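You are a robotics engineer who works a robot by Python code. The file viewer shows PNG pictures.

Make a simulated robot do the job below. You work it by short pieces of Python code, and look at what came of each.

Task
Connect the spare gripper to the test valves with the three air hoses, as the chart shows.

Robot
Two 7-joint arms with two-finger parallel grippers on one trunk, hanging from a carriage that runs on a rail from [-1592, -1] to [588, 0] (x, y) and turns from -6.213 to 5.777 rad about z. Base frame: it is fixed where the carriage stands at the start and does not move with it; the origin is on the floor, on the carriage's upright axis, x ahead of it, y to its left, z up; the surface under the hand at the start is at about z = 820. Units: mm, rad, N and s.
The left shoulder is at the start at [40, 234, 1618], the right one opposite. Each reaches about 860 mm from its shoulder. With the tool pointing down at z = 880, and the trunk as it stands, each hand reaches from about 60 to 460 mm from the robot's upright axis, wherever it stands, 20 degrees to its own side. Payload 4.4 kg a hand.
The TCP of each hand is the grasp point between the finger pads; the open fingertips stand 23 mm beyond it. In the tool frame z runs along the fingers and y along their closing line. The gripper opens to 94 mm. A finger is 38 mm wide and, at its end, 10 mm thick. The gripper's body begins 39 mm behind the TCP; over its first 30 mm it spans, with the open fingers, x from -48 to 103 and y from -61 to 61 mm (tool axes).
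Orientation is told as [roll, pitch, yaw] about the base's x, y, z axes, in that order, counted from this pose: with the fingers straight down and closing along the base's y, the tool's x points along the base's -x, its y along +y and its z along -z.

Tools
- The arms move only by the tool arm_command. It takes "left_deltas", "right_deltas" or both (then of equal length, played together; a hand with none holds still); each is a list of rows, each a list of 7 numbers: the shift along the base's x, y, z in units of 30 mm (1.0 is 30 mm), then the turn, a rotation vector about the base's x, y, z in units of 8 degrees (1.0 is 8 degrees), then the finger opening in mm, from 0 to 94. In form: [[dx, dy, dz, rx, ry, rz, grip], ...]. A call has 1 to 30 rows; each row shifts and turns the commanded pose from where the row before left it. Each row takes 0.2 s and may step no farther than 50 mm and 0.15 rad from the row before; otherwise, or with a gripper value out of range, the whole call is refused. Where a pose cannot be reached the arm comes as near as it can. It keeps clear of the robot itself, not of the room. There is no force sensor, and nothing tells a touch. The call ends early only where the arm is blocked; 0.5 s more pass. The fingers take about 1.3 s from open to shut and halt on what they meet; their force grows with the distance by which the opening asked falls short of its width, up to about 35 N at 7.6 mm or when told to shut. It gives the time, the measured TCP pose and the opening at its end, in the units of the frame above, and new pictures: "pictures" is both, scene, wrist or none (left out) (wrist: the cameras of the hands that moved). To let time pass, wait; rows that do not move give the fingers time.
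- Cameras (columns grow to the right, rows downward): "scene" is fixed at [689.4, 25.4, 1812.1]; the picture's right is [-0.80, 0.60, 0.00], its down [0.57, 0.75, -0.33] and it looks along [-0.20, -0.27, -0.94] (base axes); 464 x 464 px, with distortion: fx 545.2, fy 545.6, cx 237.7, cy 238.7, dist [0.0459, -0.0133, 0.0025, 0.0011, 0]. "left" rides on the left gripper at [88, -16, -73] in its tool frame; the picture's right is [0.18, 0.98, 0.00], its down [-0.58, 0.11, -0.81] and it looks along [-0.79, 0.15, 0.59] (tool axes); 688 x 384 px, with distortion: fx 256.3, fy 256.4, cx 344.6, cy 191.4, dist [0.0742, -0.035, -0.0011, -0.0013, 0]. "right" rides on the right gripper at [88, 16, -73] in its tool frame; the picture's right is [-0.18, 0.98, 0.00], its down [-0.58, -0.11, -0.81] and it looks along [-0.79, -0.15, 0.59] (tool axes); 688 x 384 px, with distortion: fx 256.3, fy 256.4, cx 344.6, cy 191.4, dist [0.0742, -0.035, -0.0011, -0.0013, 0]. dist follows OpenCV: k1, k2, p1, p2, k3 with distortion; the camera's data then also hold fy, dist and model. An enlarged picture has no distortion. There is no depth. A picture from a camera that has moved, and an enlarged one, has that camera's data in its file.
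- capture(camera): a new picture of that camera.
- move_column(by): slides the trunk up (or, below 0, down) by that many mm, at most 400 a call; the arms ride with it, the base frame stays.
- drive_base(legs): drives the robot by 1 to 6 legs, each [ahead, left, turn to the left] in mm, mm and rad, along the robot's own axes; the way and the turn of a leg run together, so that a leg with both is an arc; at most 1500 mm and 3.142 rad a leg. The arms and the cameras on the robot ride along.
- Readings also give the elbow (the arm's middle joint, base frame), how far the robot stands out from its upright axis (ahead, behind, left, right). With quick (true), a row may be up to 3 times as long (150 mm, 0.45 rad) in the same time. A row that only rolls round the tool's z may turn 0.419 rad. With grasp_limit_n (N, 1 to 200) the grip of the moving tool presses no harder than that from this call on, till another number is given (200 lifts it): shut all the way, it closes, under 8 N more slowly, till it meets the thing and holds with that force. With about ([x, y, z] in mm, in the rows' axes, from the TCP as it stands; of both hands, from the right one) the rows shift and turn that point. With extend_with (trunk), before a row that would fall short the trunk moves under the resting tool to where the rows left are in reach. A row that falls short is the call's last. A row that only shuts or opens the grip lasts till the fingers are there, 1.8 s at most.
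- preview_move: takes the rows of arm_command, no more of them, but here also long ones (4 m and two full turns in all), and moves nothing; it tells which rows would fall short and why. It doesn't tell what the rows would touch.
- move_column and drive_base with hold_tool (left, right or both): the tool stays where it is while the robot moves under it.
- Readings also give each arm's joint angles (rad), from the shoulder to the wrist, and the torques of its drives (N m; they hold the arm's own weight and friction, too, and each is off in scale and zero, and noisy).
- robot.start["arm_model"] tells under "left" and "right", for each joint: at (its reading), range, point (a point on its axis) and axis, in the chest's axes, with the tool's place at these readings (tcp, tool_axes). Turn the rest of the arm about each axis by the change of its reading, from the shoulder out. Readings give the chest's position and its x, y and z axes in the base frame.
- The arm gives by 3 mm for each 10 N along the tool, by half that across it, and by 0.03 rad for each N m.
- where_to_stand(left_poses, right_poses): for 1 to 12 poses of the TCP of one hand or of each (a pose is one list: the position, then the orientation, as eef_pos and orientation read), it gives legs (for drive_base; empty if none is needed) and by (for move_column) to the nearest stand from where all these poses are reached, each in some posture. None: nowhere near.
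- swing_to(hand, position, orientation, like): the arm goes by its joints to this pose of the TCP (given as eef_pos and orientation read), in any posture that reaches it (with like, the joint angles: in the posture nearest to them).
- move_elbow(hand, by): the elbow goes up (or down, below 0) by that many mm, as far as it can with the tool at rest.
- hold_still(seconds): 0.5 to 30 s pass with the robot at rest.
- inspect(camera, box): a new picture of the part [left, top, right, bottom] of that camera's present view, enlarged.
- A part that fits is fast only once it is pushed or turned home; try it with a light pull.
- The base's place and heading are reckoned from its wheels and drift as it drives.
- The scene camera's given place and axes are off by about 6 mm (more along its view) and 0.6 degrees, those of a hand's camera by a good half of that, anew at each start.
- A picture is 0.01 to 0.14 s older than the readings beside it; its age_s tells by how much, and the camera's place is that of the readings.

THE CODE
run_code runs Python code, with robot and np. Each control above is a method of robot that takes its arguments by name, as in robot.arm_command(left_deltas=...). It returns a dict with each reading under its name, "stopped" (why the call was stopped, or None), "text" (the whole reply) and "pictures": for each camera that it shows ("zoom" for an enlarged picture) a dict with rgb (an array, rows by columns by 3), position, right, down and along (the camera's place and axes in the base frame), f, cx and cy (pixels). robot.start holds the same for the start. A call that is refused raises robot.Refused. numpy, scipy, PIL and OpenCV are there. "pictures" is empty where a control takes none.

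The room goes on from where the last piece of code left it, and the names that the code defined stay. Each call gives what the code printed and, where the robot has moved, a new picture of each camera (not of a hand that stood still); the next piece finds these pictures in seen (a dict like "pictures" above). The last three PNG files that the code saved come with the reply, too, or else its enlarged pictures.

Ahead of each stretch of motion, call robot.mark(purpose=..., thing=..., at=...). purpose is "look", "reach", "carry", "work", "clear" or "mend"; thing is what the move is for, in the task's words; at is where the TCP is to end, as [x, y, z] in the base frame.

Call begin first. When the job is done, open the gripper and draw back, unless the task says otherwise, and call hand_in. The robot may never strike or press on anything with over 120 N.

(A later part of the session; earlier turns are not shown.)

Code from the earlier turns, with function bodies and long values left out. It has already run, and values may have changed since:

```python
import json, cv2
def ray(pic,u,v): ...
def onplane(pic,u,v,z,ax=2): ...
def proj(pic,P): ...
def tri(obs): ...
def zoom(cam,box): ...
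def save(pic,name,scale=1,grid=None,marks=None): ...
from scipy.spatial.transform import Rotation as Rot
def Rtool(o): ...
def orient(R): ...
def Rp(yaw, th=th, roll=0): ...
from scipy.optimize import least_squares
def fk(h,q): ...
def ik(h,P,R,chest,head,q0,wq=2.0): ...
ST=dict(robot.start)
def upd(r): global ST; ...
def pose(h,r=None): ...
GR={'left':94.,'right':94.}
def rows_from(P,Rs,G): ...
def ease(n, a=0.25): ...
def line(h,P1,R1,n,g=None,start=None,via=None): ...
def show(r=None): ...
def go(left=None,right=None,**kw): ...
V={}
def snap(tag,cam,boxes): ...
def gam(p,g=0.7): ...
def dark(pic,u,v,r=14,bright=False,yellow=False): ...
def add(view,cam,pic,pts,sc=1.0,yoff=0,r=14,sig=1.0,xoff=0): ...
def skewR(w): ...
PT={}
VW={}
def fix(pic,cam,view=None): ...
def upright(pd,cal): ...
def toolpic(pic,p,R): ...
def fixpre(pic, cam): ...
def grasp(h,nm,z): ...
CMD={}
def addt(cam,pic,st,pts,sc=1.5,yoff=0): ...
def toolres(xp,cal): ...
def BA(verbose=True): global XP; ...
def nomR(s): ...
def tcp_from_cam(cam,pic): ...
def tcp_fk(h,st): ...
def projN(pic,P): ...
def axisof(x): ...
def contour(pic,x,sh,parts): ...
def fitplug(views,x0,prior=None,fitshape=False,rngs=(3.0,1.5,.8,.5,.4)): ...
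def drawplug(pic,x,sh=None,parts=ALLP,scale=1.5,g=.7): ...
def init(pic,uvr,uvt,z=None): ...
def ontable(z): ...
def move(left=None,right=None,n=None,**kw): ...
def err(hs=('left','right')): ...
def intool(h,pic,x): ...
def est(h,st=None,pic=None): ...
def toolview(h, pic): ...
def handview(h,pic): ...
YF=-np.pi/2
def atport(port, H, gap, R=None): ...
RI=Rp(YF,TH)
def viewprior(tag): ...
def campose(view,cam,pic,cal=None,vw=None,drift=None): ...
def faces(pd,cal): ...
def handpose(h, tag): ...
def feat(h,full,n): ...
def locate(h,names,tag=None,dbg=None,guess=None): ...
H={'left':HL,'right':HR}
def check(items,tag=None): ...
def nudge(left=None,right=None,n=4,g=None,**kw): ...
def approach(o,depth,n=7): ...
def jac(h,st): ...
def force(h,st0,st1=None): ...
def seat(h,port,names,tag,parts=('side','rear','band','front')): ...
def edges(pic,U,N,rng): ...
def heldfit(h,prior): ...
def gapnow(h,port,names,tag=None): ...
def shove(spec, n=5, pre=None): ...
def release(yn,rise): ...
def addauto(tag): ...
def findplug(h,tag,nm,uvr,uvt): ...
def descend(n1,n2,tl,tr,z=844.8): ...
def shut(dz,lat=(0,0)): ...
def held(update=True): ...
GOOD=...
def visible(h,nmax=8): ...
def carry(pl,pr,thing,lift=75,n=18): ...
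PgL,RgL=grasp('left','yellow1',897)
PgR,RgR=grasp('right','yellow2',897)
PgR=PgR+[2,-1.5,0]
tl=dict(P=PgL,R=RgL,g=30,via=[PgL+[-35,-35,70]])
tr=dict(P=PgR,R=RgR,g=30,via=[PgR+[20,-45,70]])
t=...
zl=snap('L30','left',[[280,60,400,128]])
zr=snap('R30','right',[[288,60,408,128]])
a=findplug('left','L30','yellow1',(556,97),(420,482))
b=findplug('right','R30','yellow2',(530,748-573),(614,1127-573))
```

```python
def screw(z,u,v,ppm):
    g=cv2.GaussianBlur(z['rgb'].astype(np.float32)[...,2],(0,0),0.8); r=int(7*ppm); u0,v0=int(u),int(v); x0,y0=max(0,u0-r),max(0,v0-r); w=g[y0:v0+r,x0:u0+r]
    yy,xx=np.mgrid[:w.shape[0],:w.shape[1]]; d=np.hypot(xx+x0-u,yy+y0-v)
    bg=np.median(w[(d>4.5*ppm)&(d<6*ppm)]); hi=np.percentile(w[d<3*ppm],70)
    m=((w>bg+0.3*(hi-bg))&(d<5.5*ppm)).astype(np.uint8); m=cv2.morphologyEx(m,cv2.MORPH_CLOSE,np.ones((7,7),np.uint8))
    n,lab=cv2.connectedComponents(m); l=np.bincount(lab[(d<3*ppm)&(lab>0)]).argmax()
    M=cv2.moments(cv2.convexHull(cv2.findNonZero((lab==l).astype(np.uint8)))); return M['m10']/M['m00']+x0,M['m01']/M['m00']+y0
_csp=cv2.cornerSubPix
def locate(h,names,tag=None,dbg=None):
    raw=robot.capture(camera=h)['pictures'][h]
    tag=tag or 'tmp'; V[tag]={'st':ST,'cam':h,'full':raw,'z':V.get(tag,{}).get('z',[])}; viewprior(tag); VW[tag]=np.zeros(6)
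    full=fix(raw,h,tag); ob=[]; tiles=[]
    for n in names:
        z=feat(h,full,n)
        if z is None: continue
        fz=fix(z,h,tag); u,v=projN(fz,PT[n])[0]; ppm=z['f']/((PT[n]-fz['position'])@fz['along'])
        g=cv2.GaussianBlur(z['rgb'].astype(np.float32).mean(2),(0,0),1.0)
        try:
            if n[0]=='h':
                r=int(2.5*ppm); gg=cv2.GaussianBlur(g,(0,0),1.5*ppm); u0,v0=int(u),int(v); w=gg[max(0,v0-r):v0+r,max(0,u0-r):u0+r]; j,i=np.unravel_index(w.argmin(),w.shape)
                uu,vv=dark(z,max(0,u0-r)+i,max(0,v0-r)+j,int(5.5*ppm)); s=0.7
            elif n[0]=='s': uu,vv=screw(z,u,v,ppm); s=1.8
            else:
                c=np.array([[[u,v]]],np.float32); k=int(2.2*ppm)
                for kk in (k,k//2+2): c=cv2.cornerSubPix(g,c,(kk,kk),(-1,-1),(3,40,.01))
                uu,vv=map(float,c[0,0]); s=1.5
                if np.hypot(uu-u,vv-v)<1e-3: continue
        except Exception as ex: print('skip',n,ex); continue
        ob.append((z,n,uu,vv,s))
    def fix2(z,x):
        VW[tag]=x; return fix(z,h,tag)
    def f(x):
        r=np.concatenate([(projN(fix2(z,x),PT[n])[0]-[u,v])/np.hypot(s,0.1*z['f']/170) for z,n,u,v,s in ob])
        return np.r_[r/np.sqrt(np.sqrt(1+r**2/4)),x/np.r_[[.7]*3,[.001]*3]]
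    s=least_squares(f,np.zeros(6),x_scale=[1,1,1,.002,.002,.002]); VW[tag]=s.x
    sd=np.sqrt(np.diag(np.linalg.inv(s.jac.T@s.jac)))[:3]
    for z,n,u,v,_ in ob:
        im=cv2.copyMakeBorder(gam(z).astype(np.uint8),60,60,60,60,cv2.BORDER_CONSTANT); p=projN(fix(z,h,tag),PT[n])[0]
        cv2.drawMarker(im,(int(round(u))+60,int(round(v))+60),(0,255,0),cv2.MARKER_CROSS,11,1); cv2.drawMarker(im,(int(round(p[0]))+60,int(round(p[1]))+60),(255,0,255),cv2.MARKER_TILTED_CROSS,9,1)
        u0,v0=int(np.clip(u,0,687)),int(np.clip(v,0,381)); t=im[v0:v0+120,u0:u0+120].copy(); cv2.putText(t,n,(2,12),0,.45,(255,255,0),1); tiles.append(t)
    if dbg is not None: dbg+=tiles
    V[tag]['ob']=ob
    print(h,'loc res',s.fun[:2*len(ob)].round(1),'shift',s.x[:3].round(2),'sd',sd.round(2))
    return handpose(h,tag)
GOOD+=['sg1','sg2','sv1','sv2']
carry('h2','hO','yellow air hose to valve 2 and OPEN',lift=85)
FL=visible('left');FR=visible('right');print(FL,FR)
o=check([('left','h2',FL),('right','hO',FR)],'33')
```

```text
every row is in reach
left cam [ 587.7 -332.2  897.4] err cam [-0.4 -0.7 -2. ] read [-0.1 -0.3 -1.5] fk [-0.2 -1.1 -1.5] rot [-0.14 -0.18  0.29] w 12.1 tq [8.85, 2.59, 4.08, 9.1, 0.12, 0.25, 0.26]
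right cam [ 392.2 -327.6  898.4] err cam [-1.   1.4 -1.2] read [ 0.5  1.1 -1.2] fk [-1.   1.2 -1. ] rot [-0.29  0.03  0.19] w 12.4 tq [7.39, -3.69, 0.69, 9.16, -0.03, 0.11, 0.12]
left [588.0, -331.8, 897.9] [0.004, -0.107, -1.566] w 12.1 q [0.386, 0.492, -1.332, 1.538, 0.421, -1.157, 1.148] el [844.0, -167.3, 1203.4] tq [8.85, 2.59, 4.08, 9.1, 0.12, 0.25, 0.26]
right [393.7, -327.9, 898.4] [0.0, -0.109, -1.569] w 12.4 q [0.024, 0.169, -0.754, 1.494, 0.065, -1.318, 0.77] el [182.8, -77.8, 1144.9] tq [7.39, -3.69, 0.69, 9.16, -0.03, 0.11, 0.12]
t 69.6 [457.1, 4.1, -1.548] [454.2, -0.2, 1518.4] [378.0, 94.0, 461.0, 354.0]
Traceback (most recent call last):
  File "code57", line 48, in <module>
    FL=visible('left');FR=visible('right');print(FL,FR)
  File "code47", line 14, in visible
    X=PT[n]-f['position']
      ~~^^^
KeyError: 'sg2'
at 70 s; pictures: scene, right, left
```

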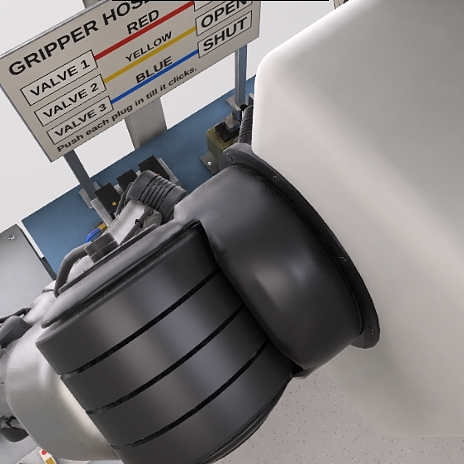

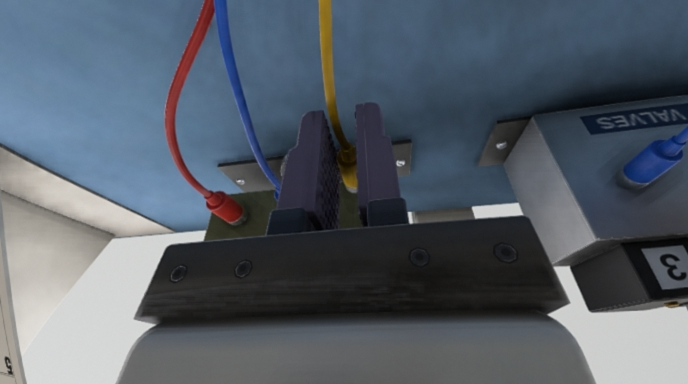

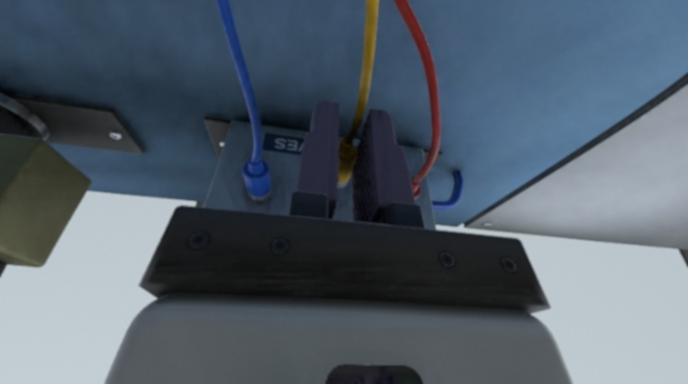

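```python
GOOD.remove('sg2')
FL=['sg1','tvD','tvC'];FR=['sv2','tvC','tvD','l3a','l3d']
o=check([('left','h2',FL),('right','hO',FR)],'33')
def overlay(h,tag,boxes,names,fn):
    ims=[];zs=[]
    for b in boxes:
        z=zoom(h,b); zs.append(z); f=fix(z,h,tag); im=cv2.resize(gam(z).astype(np.uint8),None,fx=1.5,fy=1.5,interpolation=cv2.INTER_CUBIC)
        for n in names:
            if n not in PT: continue
            u=(projN(f,PT[n])[0]+.5)*1.5-.5
            if abs(u).max()<3000: cv2.drawMarker(im,(int(round(u[0])),int(round(u[1]))),(0,255,0),cv2.MARKER_CROSS,9,1); cv2.putText(im,n,(int(u[0])+12,int(u[1])+18),0,.45,(255,255,0),1)
        ims.append(im)
    save(np.vstack(ims),fn); return zs
NM=['sg1','gpp','gpb','gbfp','gbfm','gpm','vpm','vpb','vpp','vbfm','vbfp','tvC','tvD','sv2','sn0','nb0','bc0']
zl=overlay('left','33l',[[190,110,330,215],[30,90,170,170]],NM,'b.png'); zr=overlay('right','33r',[[190,130,420,235],[470,100,620,190]],NM,'c.png')
```

```text
left loc res [-0.1 -1.4  1.3  0.9 -1.   0.1] shift [ 0.02 -0.03  0.18] sd [0.26 0.41 0.35]
  left tcp [ 587.77 -332.19  897.57] cmd [ 588.1  -331.45  899.41] tip-port [-0.06 14.23 -1.74] axis [ 0.009 -1.    -0.008] w 12.1 tq [8.85, 2.59, 4.08, 9.1, 0.12, 0.25, 0.26]
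right loc res [ 1.1 -1.2 -1.4  0.4  0.2  1.  -1.  -0.7  1.6  0.3] shift [ 0.1  -0.61  0.02] sd [0.28 0.31 0.22]
  right tcp [ 392.23 -328.18  898.37] cmd [ 393.2  -329.05  899.57] tip-port [-0.84 15.77 -0.95] axis [ 0.001 -1.    -0.003] w 12.4 tq [7.39, -3.69, 0.69, 9.16, -0.03, 0.11, 0.12]
at 70 s; pictures: a.png, b.png, c.png
```

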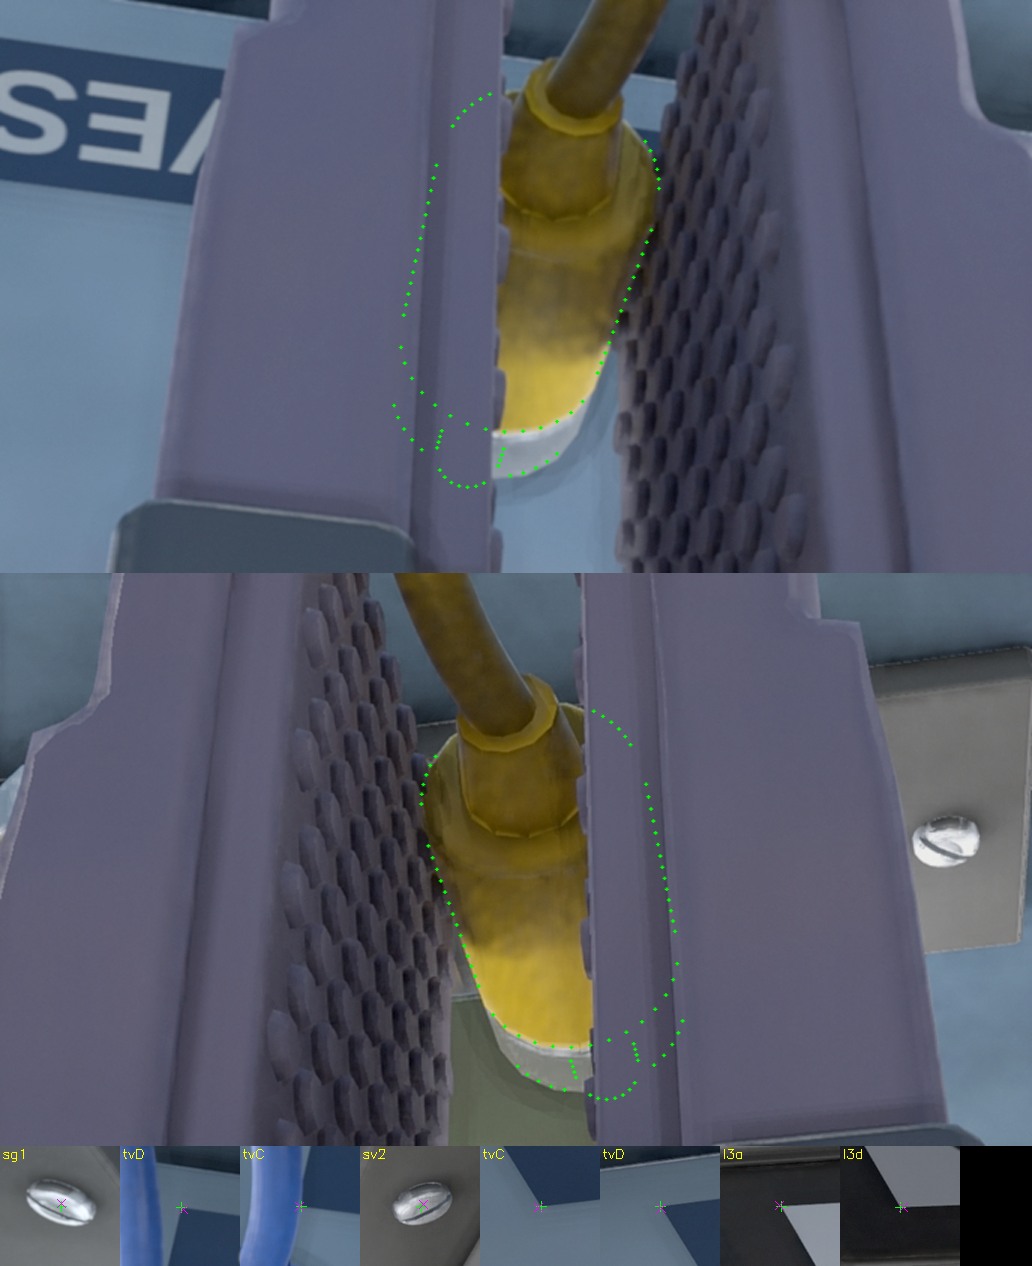

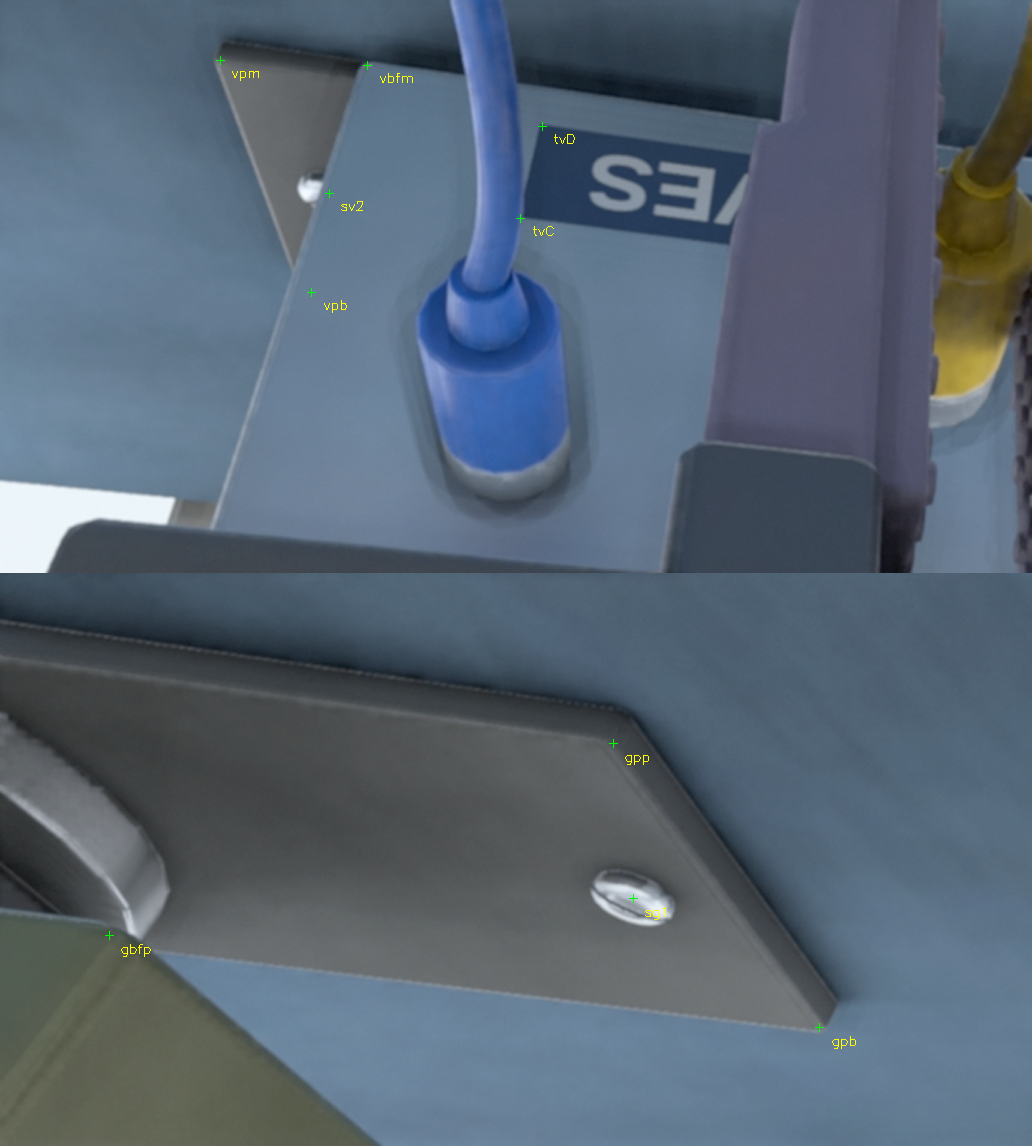

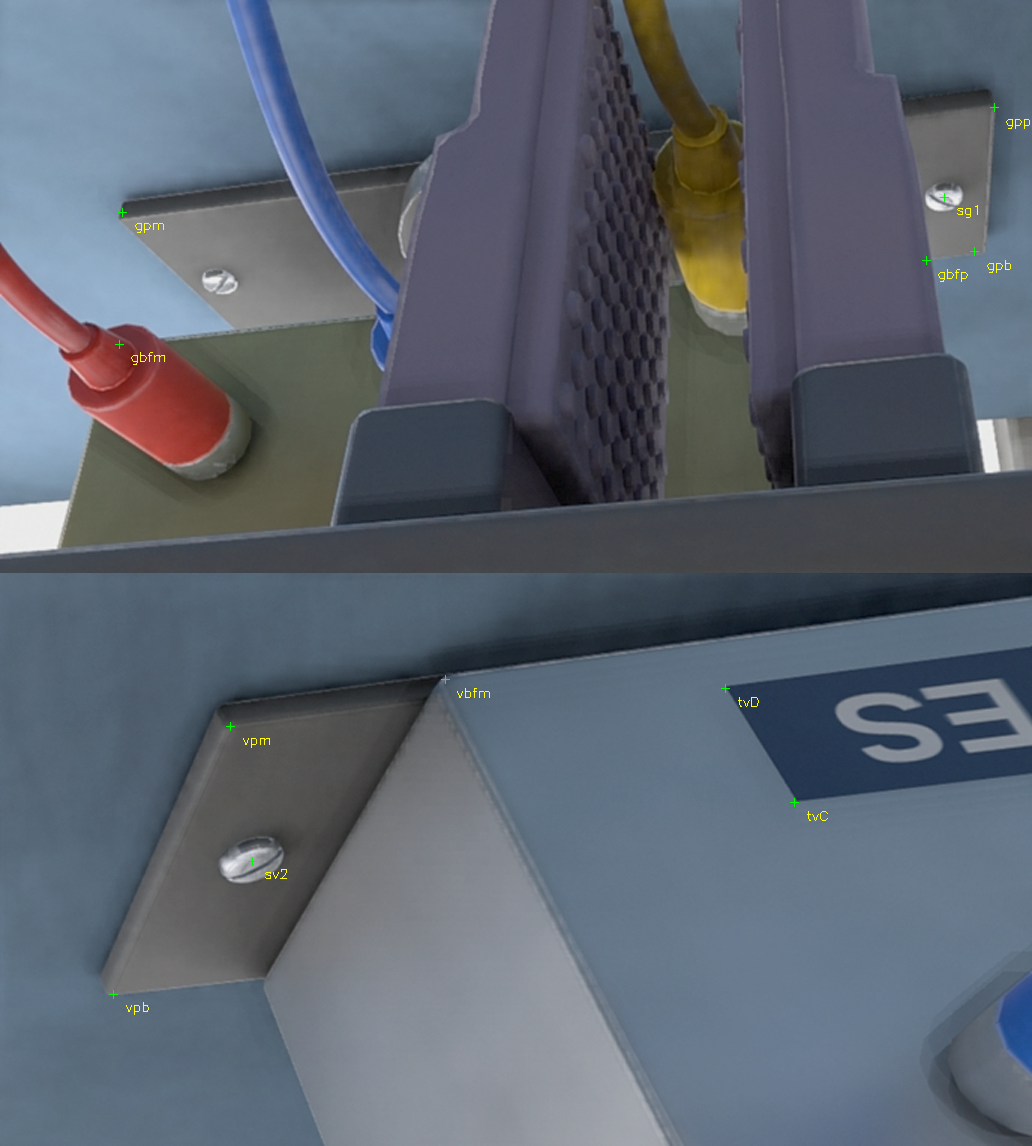

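```python
FR=['sg1','sv2','tvC','tvD','l3a','l3d']
o=check([('left','h2',FL),('right','hO',FR)],'33')
seat('left','h3',FL,'L33s'); seat('right','hV',FR,'R33s')
robot.mark(purpose='work',thing='push yellow air hose plugs into valve 2 and OPEN',at=[588,-357,899.4])
r=approach(o,-1.5,5)
FL=['sg1','tvD','tvC'];FR=['sg1','sv2','tvC','tvD','l3a']
o=check([('left','h2',FL),('right','hO',FR)],'34')
```

```text
left loc res [-0.1 -1.5  1.3  0.9 -1.   0.1] shift [ 0.02 -0.03  0.19] sd [0.26 0.41 0.35]
  left tcp [ 587.77 -332.19  897.57] cmd [ 588.1  -331.45  899.41] tip-port [-0.06 14.23 -1.74] axis [ 0.009 -1.    -0.008] w 12.1 tq [8.85, 2.59, 4.08, 9.1, 0.12, 0.25, 0.26]
right loc res [ 0.6 -1.2  1.  -1.1 -1.5  0.5 -0.1  1.  -1.1 -0.5  1.6  0.5] shift [ 0.17 -0.64 -0.04] sd [0.26 0.27 0.21]
  right tcp [ 392.3 -328.2  898.3] cmd [ 393.2  -329.05  899.57] tip-port [-0.78 15.75 -1.03] axis [ 0.001 -1.    -0.003] w 12.4 tq [7.39, -3.69, 0.69, 9.16, -0.03, 0.11, 0.12]
left loc res [-0.1 -1.5  1.3  0.9 -1.   0.1] shift [ 0.02 -0.03  0.19] sd [0.26 0.41 0.35]
h3 collar-port [-0.26  0.83 -0.07] [-90.4   0.3] 0.63
right loc res [ 0.6 -1.2  1.  -1.1 -1.5  0.5 -0.1  1.  -1.  -0.5  1.7  0.5] shift [ 0.16 -0.64 -0.04] sd [0.26 0.27 0.21]
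hV collar-port [-0.42  0.35  0.03] [-90.5  -0.6] 0.62
left loc res [-0.4 -1.7 -0.1  0.6  0.6  0.2] shift [ 0.36  0.56 -0.07] sd [0.23 0.38 0.35]
  left tcp [ 587.92 -343.16  897.91] cmd [ 588.16 -344.18  901.16] tip-port [ 0.09  3.23 -1.35] axis [ 0.009 -1.    -0.007] w 12.1 tq [10.31, 2.6, 3.89, 8.38, 0.21, 0.49, 0.13]
right loc res [-0.  -1.2  0.7 -1.1 -1.2 -0.   0.4  0.7  0.2  0.3] shift [ 0.2   0.31 -0.37] sd [0.27 0.26 0.22]
  right tcp [ 393.87 -342.32  898.56] cmd [ 393.98 -343.3   900.6 ] tip-port [ 0.7   1.62 -0.78] axis [-0.001 -1.    -0.004] w 12.4 tq [8.8, -2.94, 0.69, 8.91, -0.1, 0.18, 0.07]
at 71 s; pictures: scene, right, left, a.png
```

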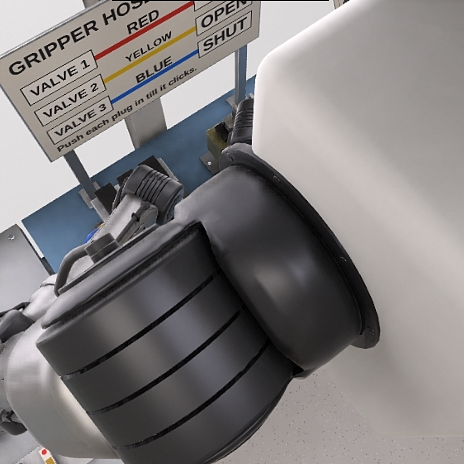

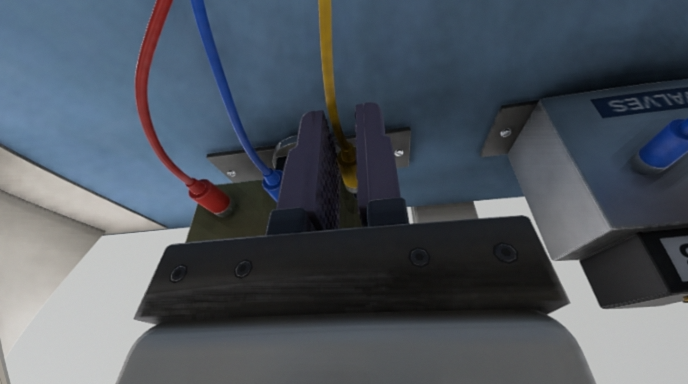

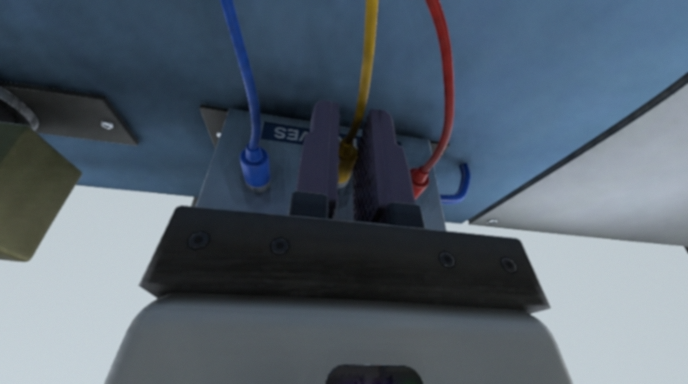

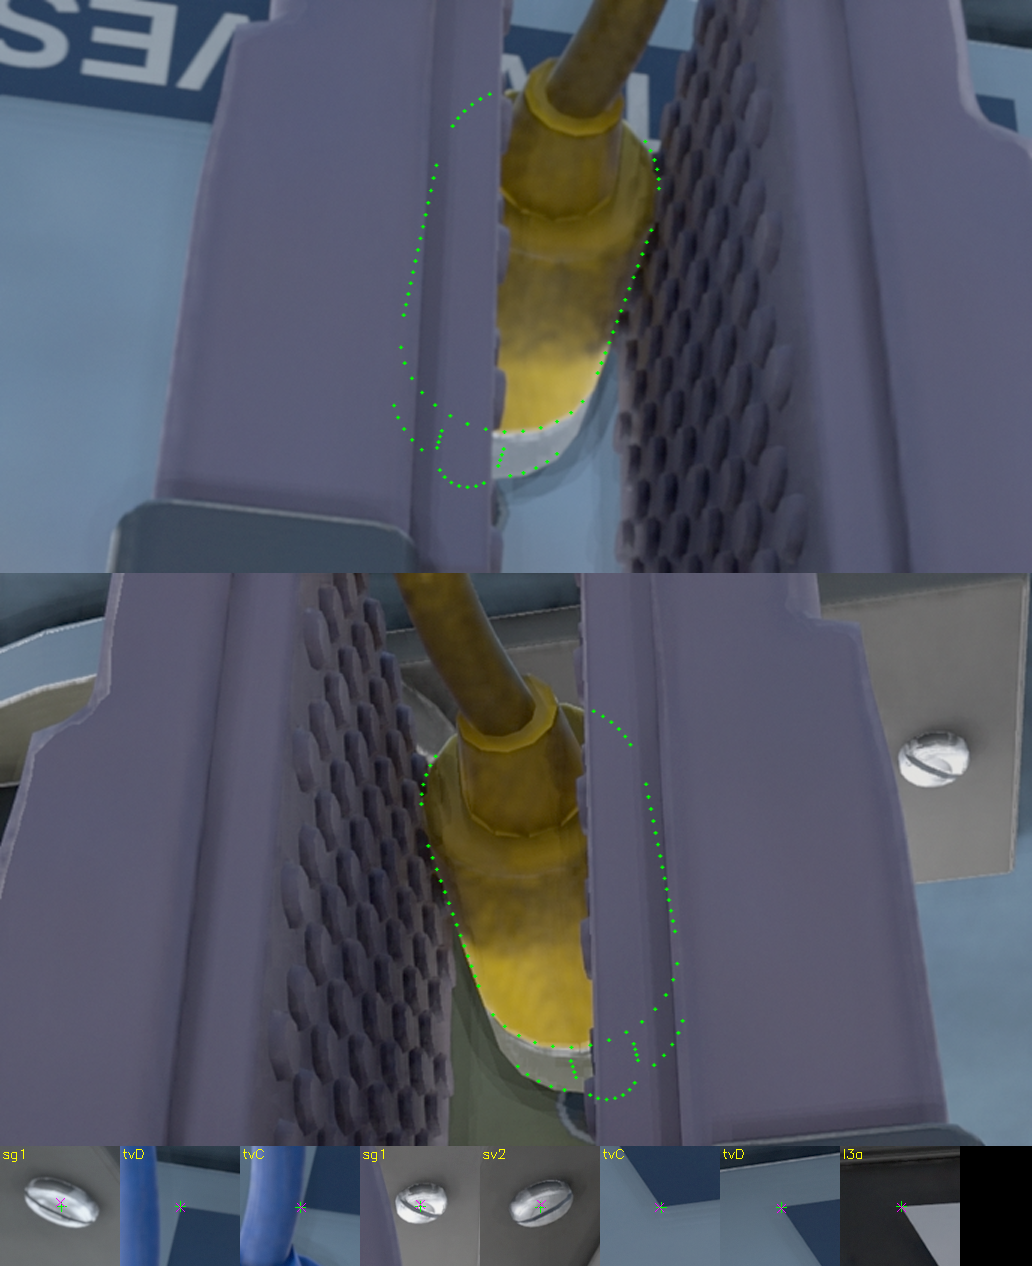

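```python
ims=[]
for h,tag,port,box in (('left','34l','h2',[300,165,380,210]),('right','34r','hO',[316,168,396,213])):
    z=zoom(h,box); f=fix(z,h,tag); im=cv2.resize(gam(z,.6).astype(np.uint8),None,fx=1.5,fy=1.5,interpolation=cv2.INTER_CUBIC)
    ph=np.linspace(0,2*np.pi,24,endpoint=False)
    for u in (projN(f,PT[port]+3.3*np.c_[np.cos(ph),0*ph,np.sin(ph)])+.5)*1.5-.5: cv2.circle(im,(int(round(u[0])),int(round(u[1]))),1,(255,0,255),-1)
    ims.append(im)
save(np.vstack(ims),'a.png')
```

```text
at 71 s; pictures: a.png
```

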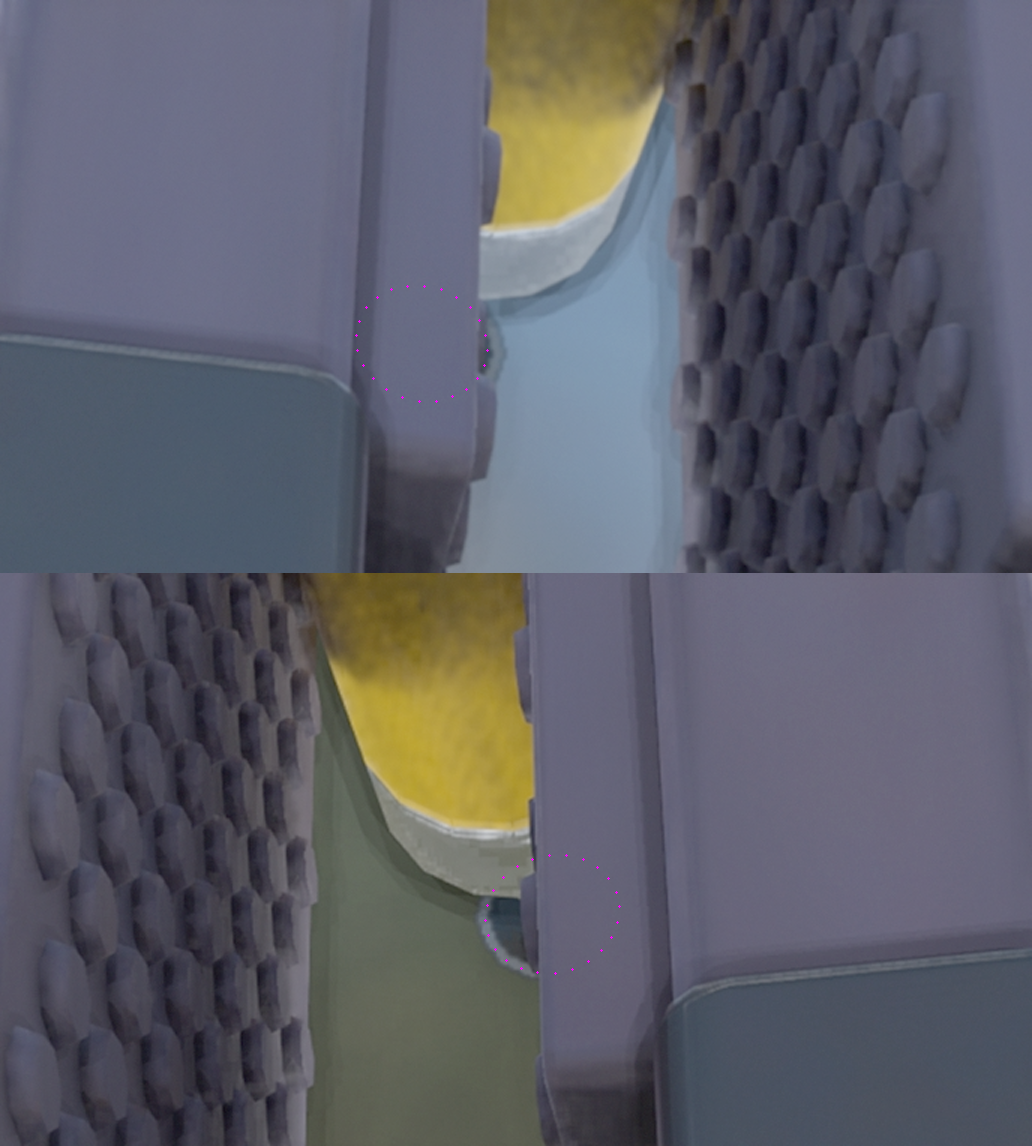

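```python
rows={}
for h,lat,adv in (('left',np.array([.3,0,1.6]),7.0),('right',np.array([-.6,0,.9]),5.5)):
    f1=np.array([0,.5,.9,1,1,1]); f2=np.array([0,.08,.22,.5,.82,1]); P=np.outer(f1,lat)+np.outer(f2,[0,-adv,0])
    rows[h]=rows_from(P,[np.eye(3)]*6,[0.]*6); CMD[h]=(CMD[h][0]+P[-1],CMD[h][1])
r=go(rows['left'],rows['right'])
FR=['sg1','sv2','tvC','tvD']
o=check([('left','h2',FL),('right','hO',FR)],'35'); print([force(h,V['34l']['st']) for h in ('left','right')])
```

```text
left loc res [-0.2 -1.6 -0.9  0.2  1.   0.4] shift [-0.31  0.62 -0.34] sd [0.24 0.37 0.35]
  left tcp [ 588.33 -347.93  900.08] cmd [ 588.46 -351.18  902.76] tip-port [ 0.29 -1.4   0.49] axis [ 0.005 -1.    -0.015] w 12.1 tq [12.35, 4.37, 5.58, 8.71, -0.36, 0.37, 0.29]
right loc res [-0.  -1.   0.7 -0.9 -1.2  0.2  0.4  0.9] shift [-0.38 -0.67 -0.86] sd [0.3  0.32 0.31]
  right tcp [ 393.31 -345.91  899.69] cmd [ 393.38 -348.8   901.5 ] tip-port [ 0.17 -1.85  0.11] axis [-0.001 -1.    -0.009] w 12.4 tq [11.65, -2.92, 1.75, 9.09, -0.47, 0.25, 0.09]
[array([ 2.8, -1.5,  4.5]), array([-0.5, -3.5,  0.8])]
at 72 s; pictures: scene, right, left, a.png
```

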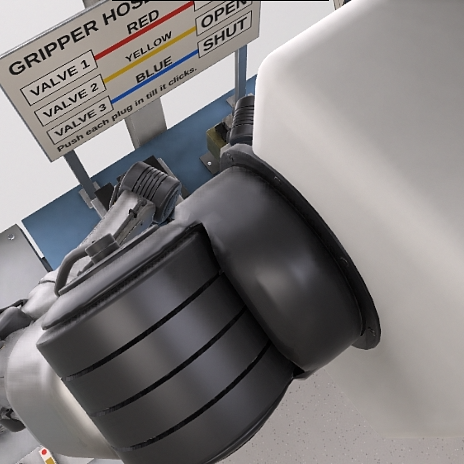

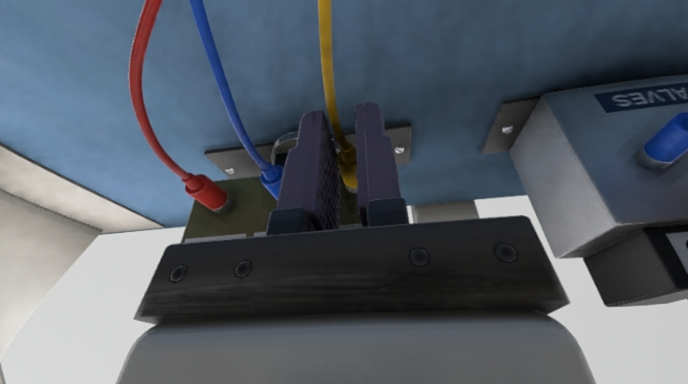

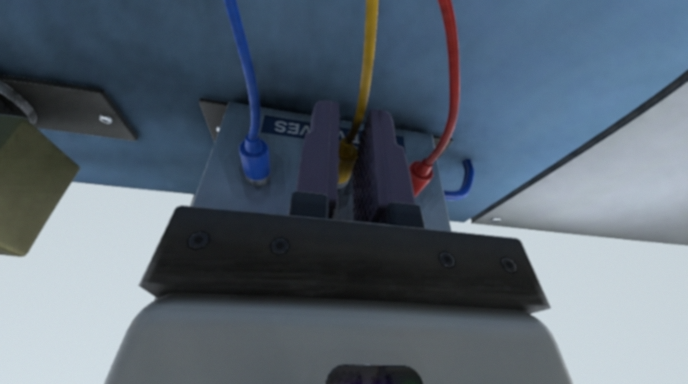

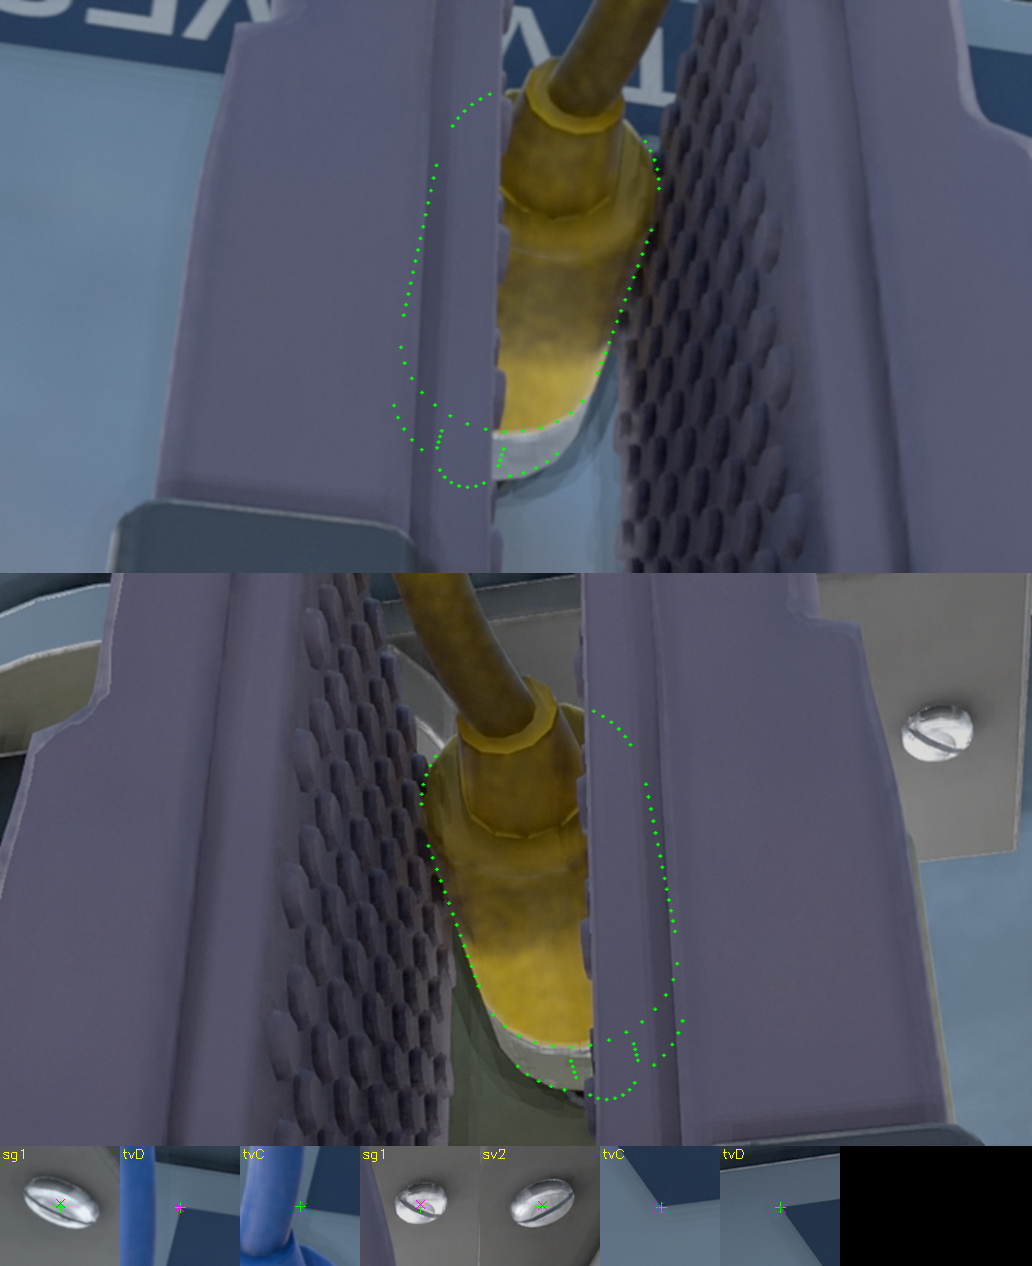

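```python
r=shove({'left':(0,-14.5,0.9,-0.016),'right':(0,-14,1.4,-0.014)},5)
o=check([('left','h2',FL),('right','hO',FR)],'36'); print([force(h,V['34l']['st']) for h in ('left','right')])
if all(o[h][1]<-6 for h in o):
    r=shove({'left':(0,-14.5,3.3,-0.020),'right':(0,-14,3.5,-0.020)},4)
    a=gapnow('left','h2',FL,'37l'); b=gapnow('right','hO',FR,'37r'); print([force(h,V['34l']['st']) for h in ('left','right')]); save(np.vstack([a,b]),'a.png')
```

```text
left loc res [ 0.2 -1.4  0.1  0.6 -0.1  0.1] shift [ 0.34  0.11 -0.61] sd [0.22 0.35 0.34]
  left tcp [ 588.4  -355.83  899.66] cmd [ 588.46 -365.68  903.66] tip-port [ 0.05 -9.48  0.48] axis [-0.001 -1.    -0.005] w 12.1 tq [15.6, 3.83, 7.47, 6.21, -1.48, 1.1, 0.23]
right loc res [-0.2 -1.2  0.7 -1.  -1.   0.4  0.8  0.8] shift [ 0.39 -0.14 -0.36] sd [0.29 0.3  0.3 ]
  right tcp [ 393.17 -354.19  899.19] cmd [ 393.38 -362.8   902.9 ] tip-port [  0.19 -10.25  -0.1 ] axis [ 0.003 -1.    -0.003] w 12.4 tq [16.65, -3.2, 3.02, 10.18, -1.33, 1.52, 0.02]
[array([  0.7, -11.8,  -5.6]), array([  1.1, -12.4,  -1.1])]
left loc res [-0.6 -2.1 -0.5  0.1  4.4  0.9] shift [0.28 0.49 0.32] sd [0.27 0.36 0.36]
   left tcp [ 588.32 -357.03  899.71] cmd [ 588.5 -380.2  907. ] GAP [ 0.45  0.64 -0.  ] held [ 31.786   0.28  -18.565   0.008  -0.01 ] e 0.5 pitch -0.003 w 12.7 tq [27.73, 2.87, 14.79, 6.86, -3.86, 3.06, 0.1]
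right loc res [-0.2 -0.8  0.7 -0.9 -1.   0.4  0.7  1. ] shift [-0.   -0.96  0.13] sd [0.29 0.3  0.3 ]
   right tcp [ 393.23 -354.37  899.2 ] cmd [ 393.4 -376.8  906.4] GAP [0.22 0.86 0.  ] held [ 34.058  -0.055 -18.042  -0.002  -0.005] e 0.48 pitch 0.002 w 12.4 tq [26.88, -2.85, 6.62, 12.83, -2.79, 3.4, -0.04]
[array([ -1.6, -30.5,  -2.9]), array([  1.4, -27.8,   0.5])]
at 75 s; pictures: scene, right, left, a.png
```

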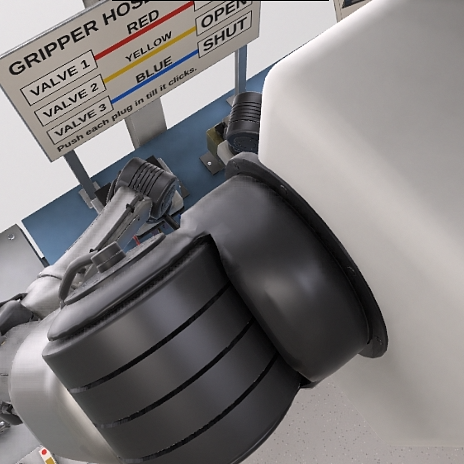

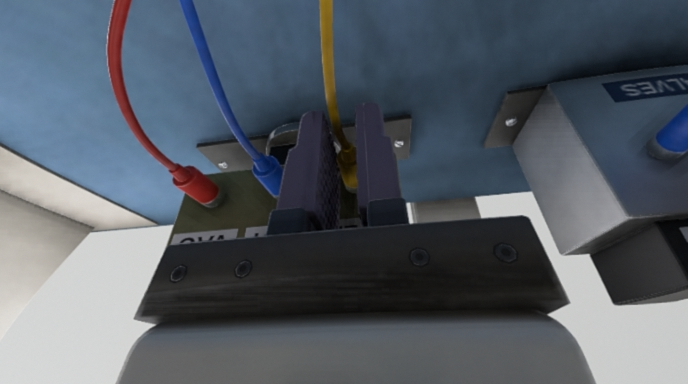

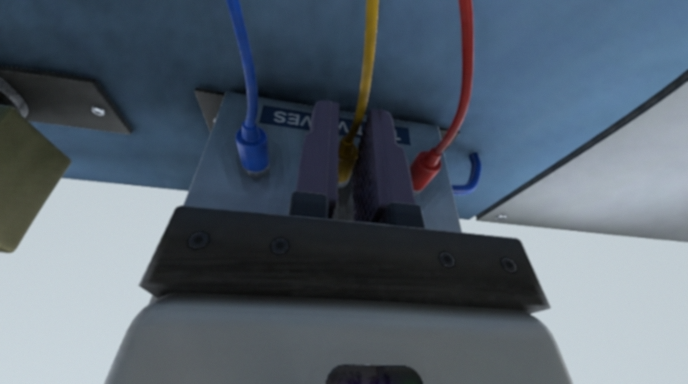

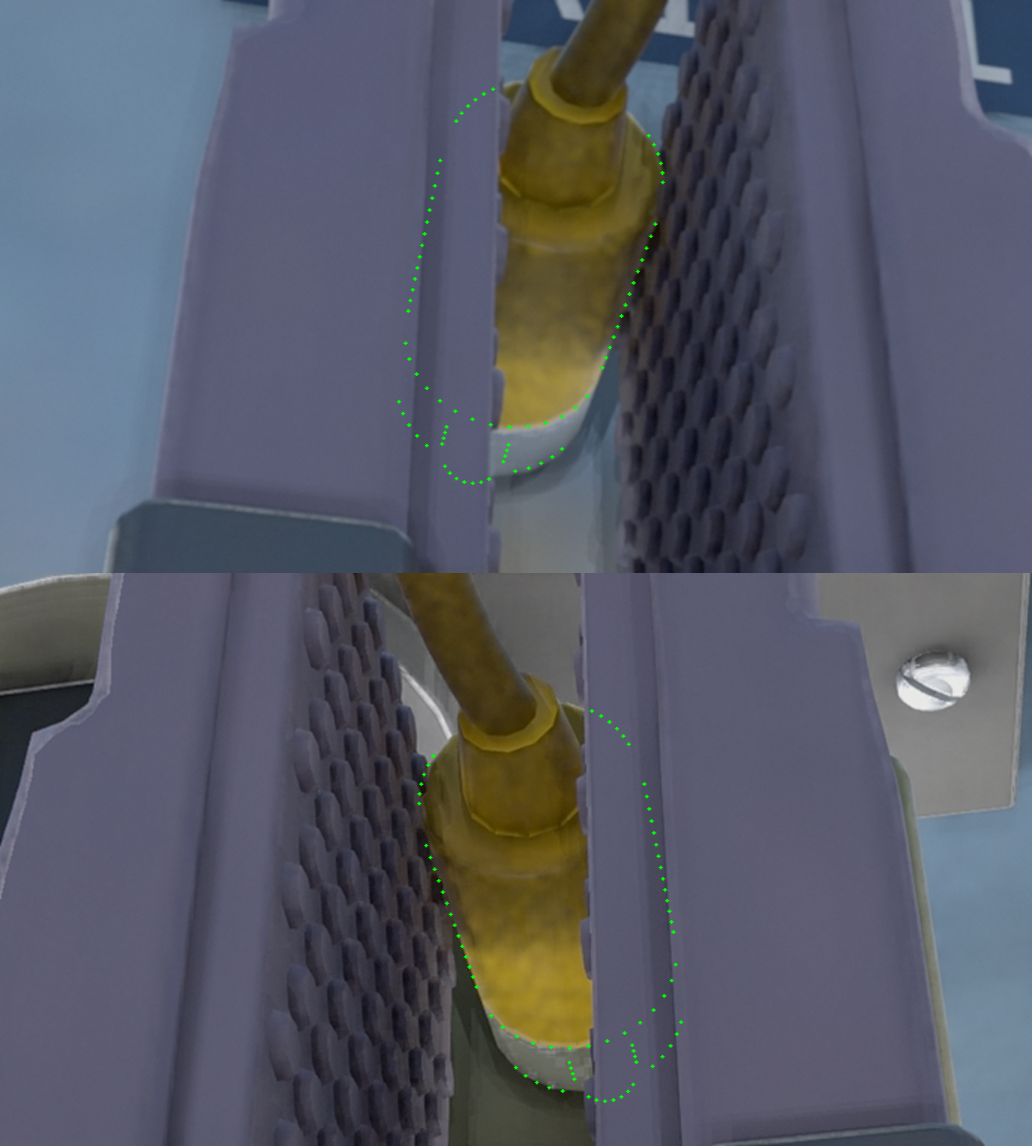

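```python
robot.mark(purpose='work',thing='light pull on the yellow air hose plugs',at=[588,-351,899])
r=shove({'left':(0,29.8,-6.8,0.042),'right':(0,28.3,-6.4,0.040)},7)
a=gapnow('left','h2',FL,'38l'); b=gapnow('right','hO',FR,'38r'); print([force(h,V['34l']['st']) for h in ('left','right')]); save(np.vstack([a,b]),'a.png')
```

```text
left loc res [-0.5 -1.  -0.4  1.8  4.5 -0.7] shift [ 0.39  0.93 -0.46] sd [0.26 0.37 0.35]
   left tcp [ 588.31 -356.67  898.81] cmd [ 588.5 -350.4  900.2] GAP [ 0.21  1.79 -0.  ] held [ 30.775   0.059 -18.036   0.009  -0.019] e 0.53 pitch 0.009 w 12.5 tq [5.0, 2.27, 1.39, 8.85, 1.16, -0.43, 0.31]
right loc res [-0.6 -0.9  0.8 -0.7 -0.9  0.   0.7  0.8] shift [-0.    0.21 -0.55] sd [0.3 0.3 0.3]
   right tcp [ 393.21 -354.26  899.4 ] cmd [ 393.4 -348.5  900. ] GAP [0.24 0.56 0.  ] held [ 34.369  -0.014 -18.424   0.001  -0.012] e 0.51 pitch 0.007 w 12.4 tq [5.11, -3.98, -0.52, 7.71, 0.74, -0.88, 0.05]
[array([0.5, 8.7, 1.2]), array([0.3, 6.6, 0.6])]
at 77 s; pictures: scene, a.png
```

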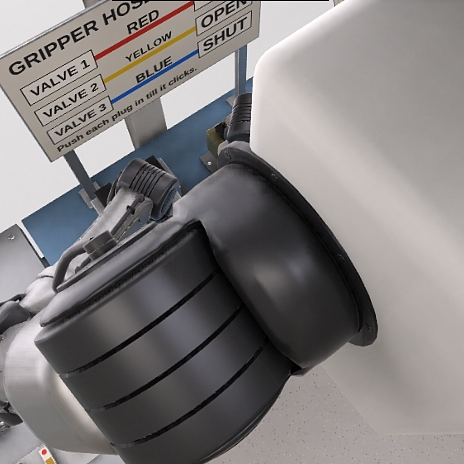

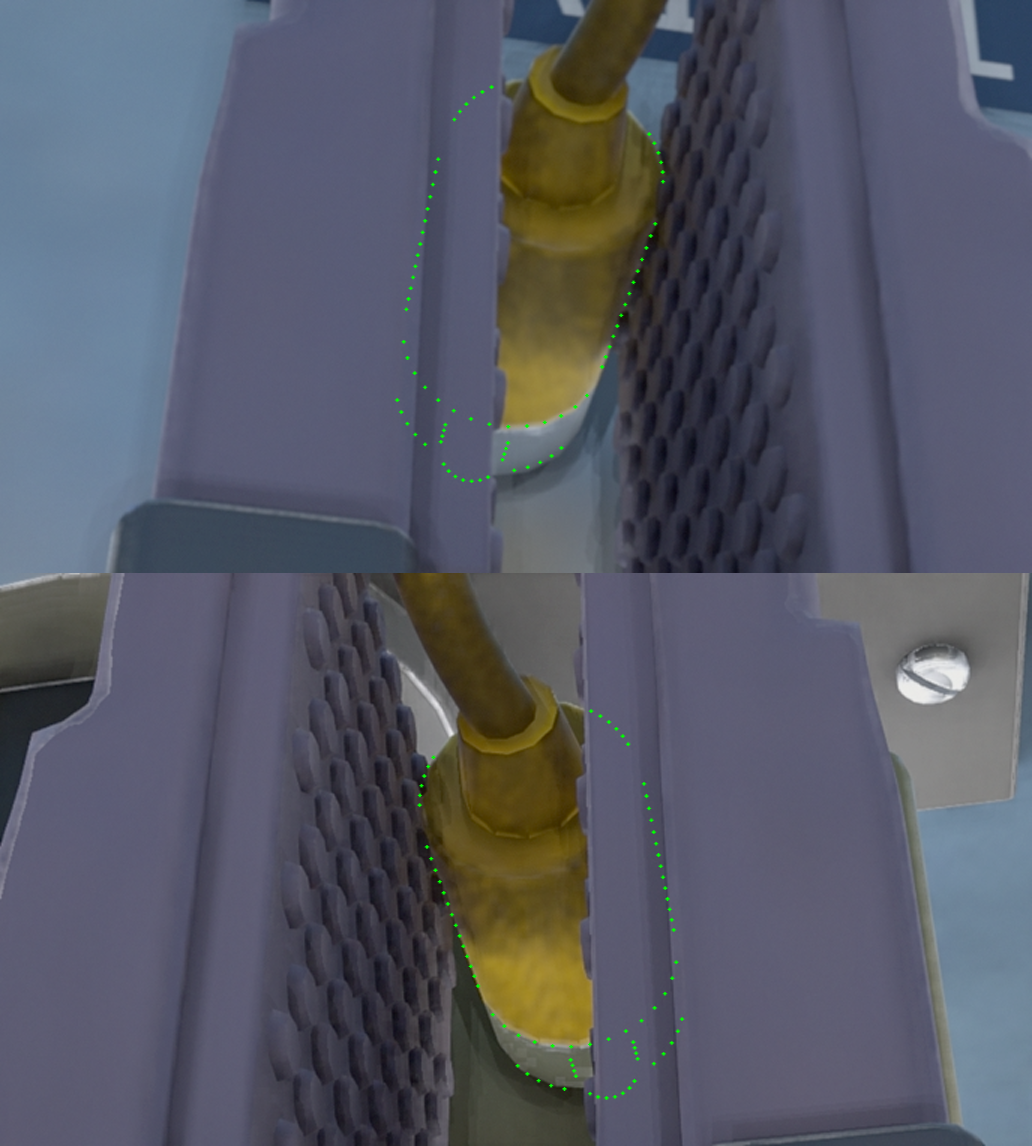

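```python
robot.mark(purpose='clear',thing='let go of the yellow air hose plugs and draw back',at=[588,-265,1030])
rows={}
for h,yn,T in (('left',np.array([588.5,-357.6,901.3]),np.array([588,-265,1032.])),('right',np.array([393.4,-355.8,901.1]),np.array([370,-265,1032.]))):
    d=yn-CMD[h][0]; w=Rot.from_matrix(RI@CMD[h][1].T).as_rotvec()/np.radians(8)
    rr=[[*map(float,d*k/30),*map(float,w*k),0.] for k in np.diff(ease(2))]+[[0,0,0,0,0,0,26.]]
    GR[h]=26.; up=line(h,T,Rp(YF,0),10,26,start=(yn,RI),via=[yn+[0,0,85]])
    for i,row in enumerate(up): row[6]=float([26,26,26,26,38,52,66,80,90,94][i])
    print((np.cumsum(np.array(up)[:,:3],0)*30+yn).round(0)[:6].tolist())
    rows[h]=rr+up; CMD[h]=(T,Rp(YF,0))
r=go(rows['left'],rows['right']); err(); show()
zl=snap('L40','left',[[230,60,450,182]]); zr=snap('R40','right',[[230,60,450,182]])
save(np.vstack([gam(zl[0]),gam(zr[0])]),'a.png',1.5)
```

```text
[[588.0, -357.0, 908.0], [588.0, -356.0, 923.0], [588.0, -352.0, 942.0], [588.0, -344.0, 960.0], [588.0, -334.0, 976.0], [588.0, -322.0, 992.0]]
[[393.0, -356.0, 908.0], [393.0, -354.0, 923.0], [392.0, -350.0, 942.0], [390.0, -343.0, 960.0], [388.0, -333.0, 976.0], [384.0, -321.0, 992.0]]
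left cam [ 589.  -263.9 1030.2] err cam [ 1.   1.1 -1.8] read [ 2.6  1.5 -2.2] fk [ 0.8  1.4 -2.2] rot [-0.33 -0.09  0.27] w 94.3 tq [8.11, 3.88, 3.96, 9.23, 0.23, 0.47, 0.14]
right cam [ 367.6 -263.5 1032.6] err cam [-2.4  1.5  0.6] read [-2.7  1.2  0.7] fk [-1.8  1.5  0.6] rot [-0.42 -0.12  0.37] w 94.1 tq [5.83, -1.78, 0.26, 8.47, 0.09, 0.08, 0.01]
left [590.6, -263.5, 1029.8] [0.002, -0.007, -1.566] w 94.3 q [0.401, 0.656, -1.326, 2.079, 0.536, -1.531, 1.306] el [898.2, -163.0, 1230.7] tq [8.11, 3.88, 3.96, 9.23, 0.23, 0.47, 0.14]
right [367.3, -263.8, 1032.7] [0.001, -0.007, -1.564] w 94.1 q [-0.086, 0.293, -0.735, 2.058, 0.155, -1.785, 0.815] el [131.0, -36.8, 1154.2] tq [5.83, -1.78, 0.26, 8.47, 0.09, 0.08, 0.01]
t 80.7 [457.1, 4.1, -1.548] [455.0, 0.3, 1518.3] [316.0, 94.0, 511.0, 397.0]
at 81 s; pictures: scene, right, left, a.png
```

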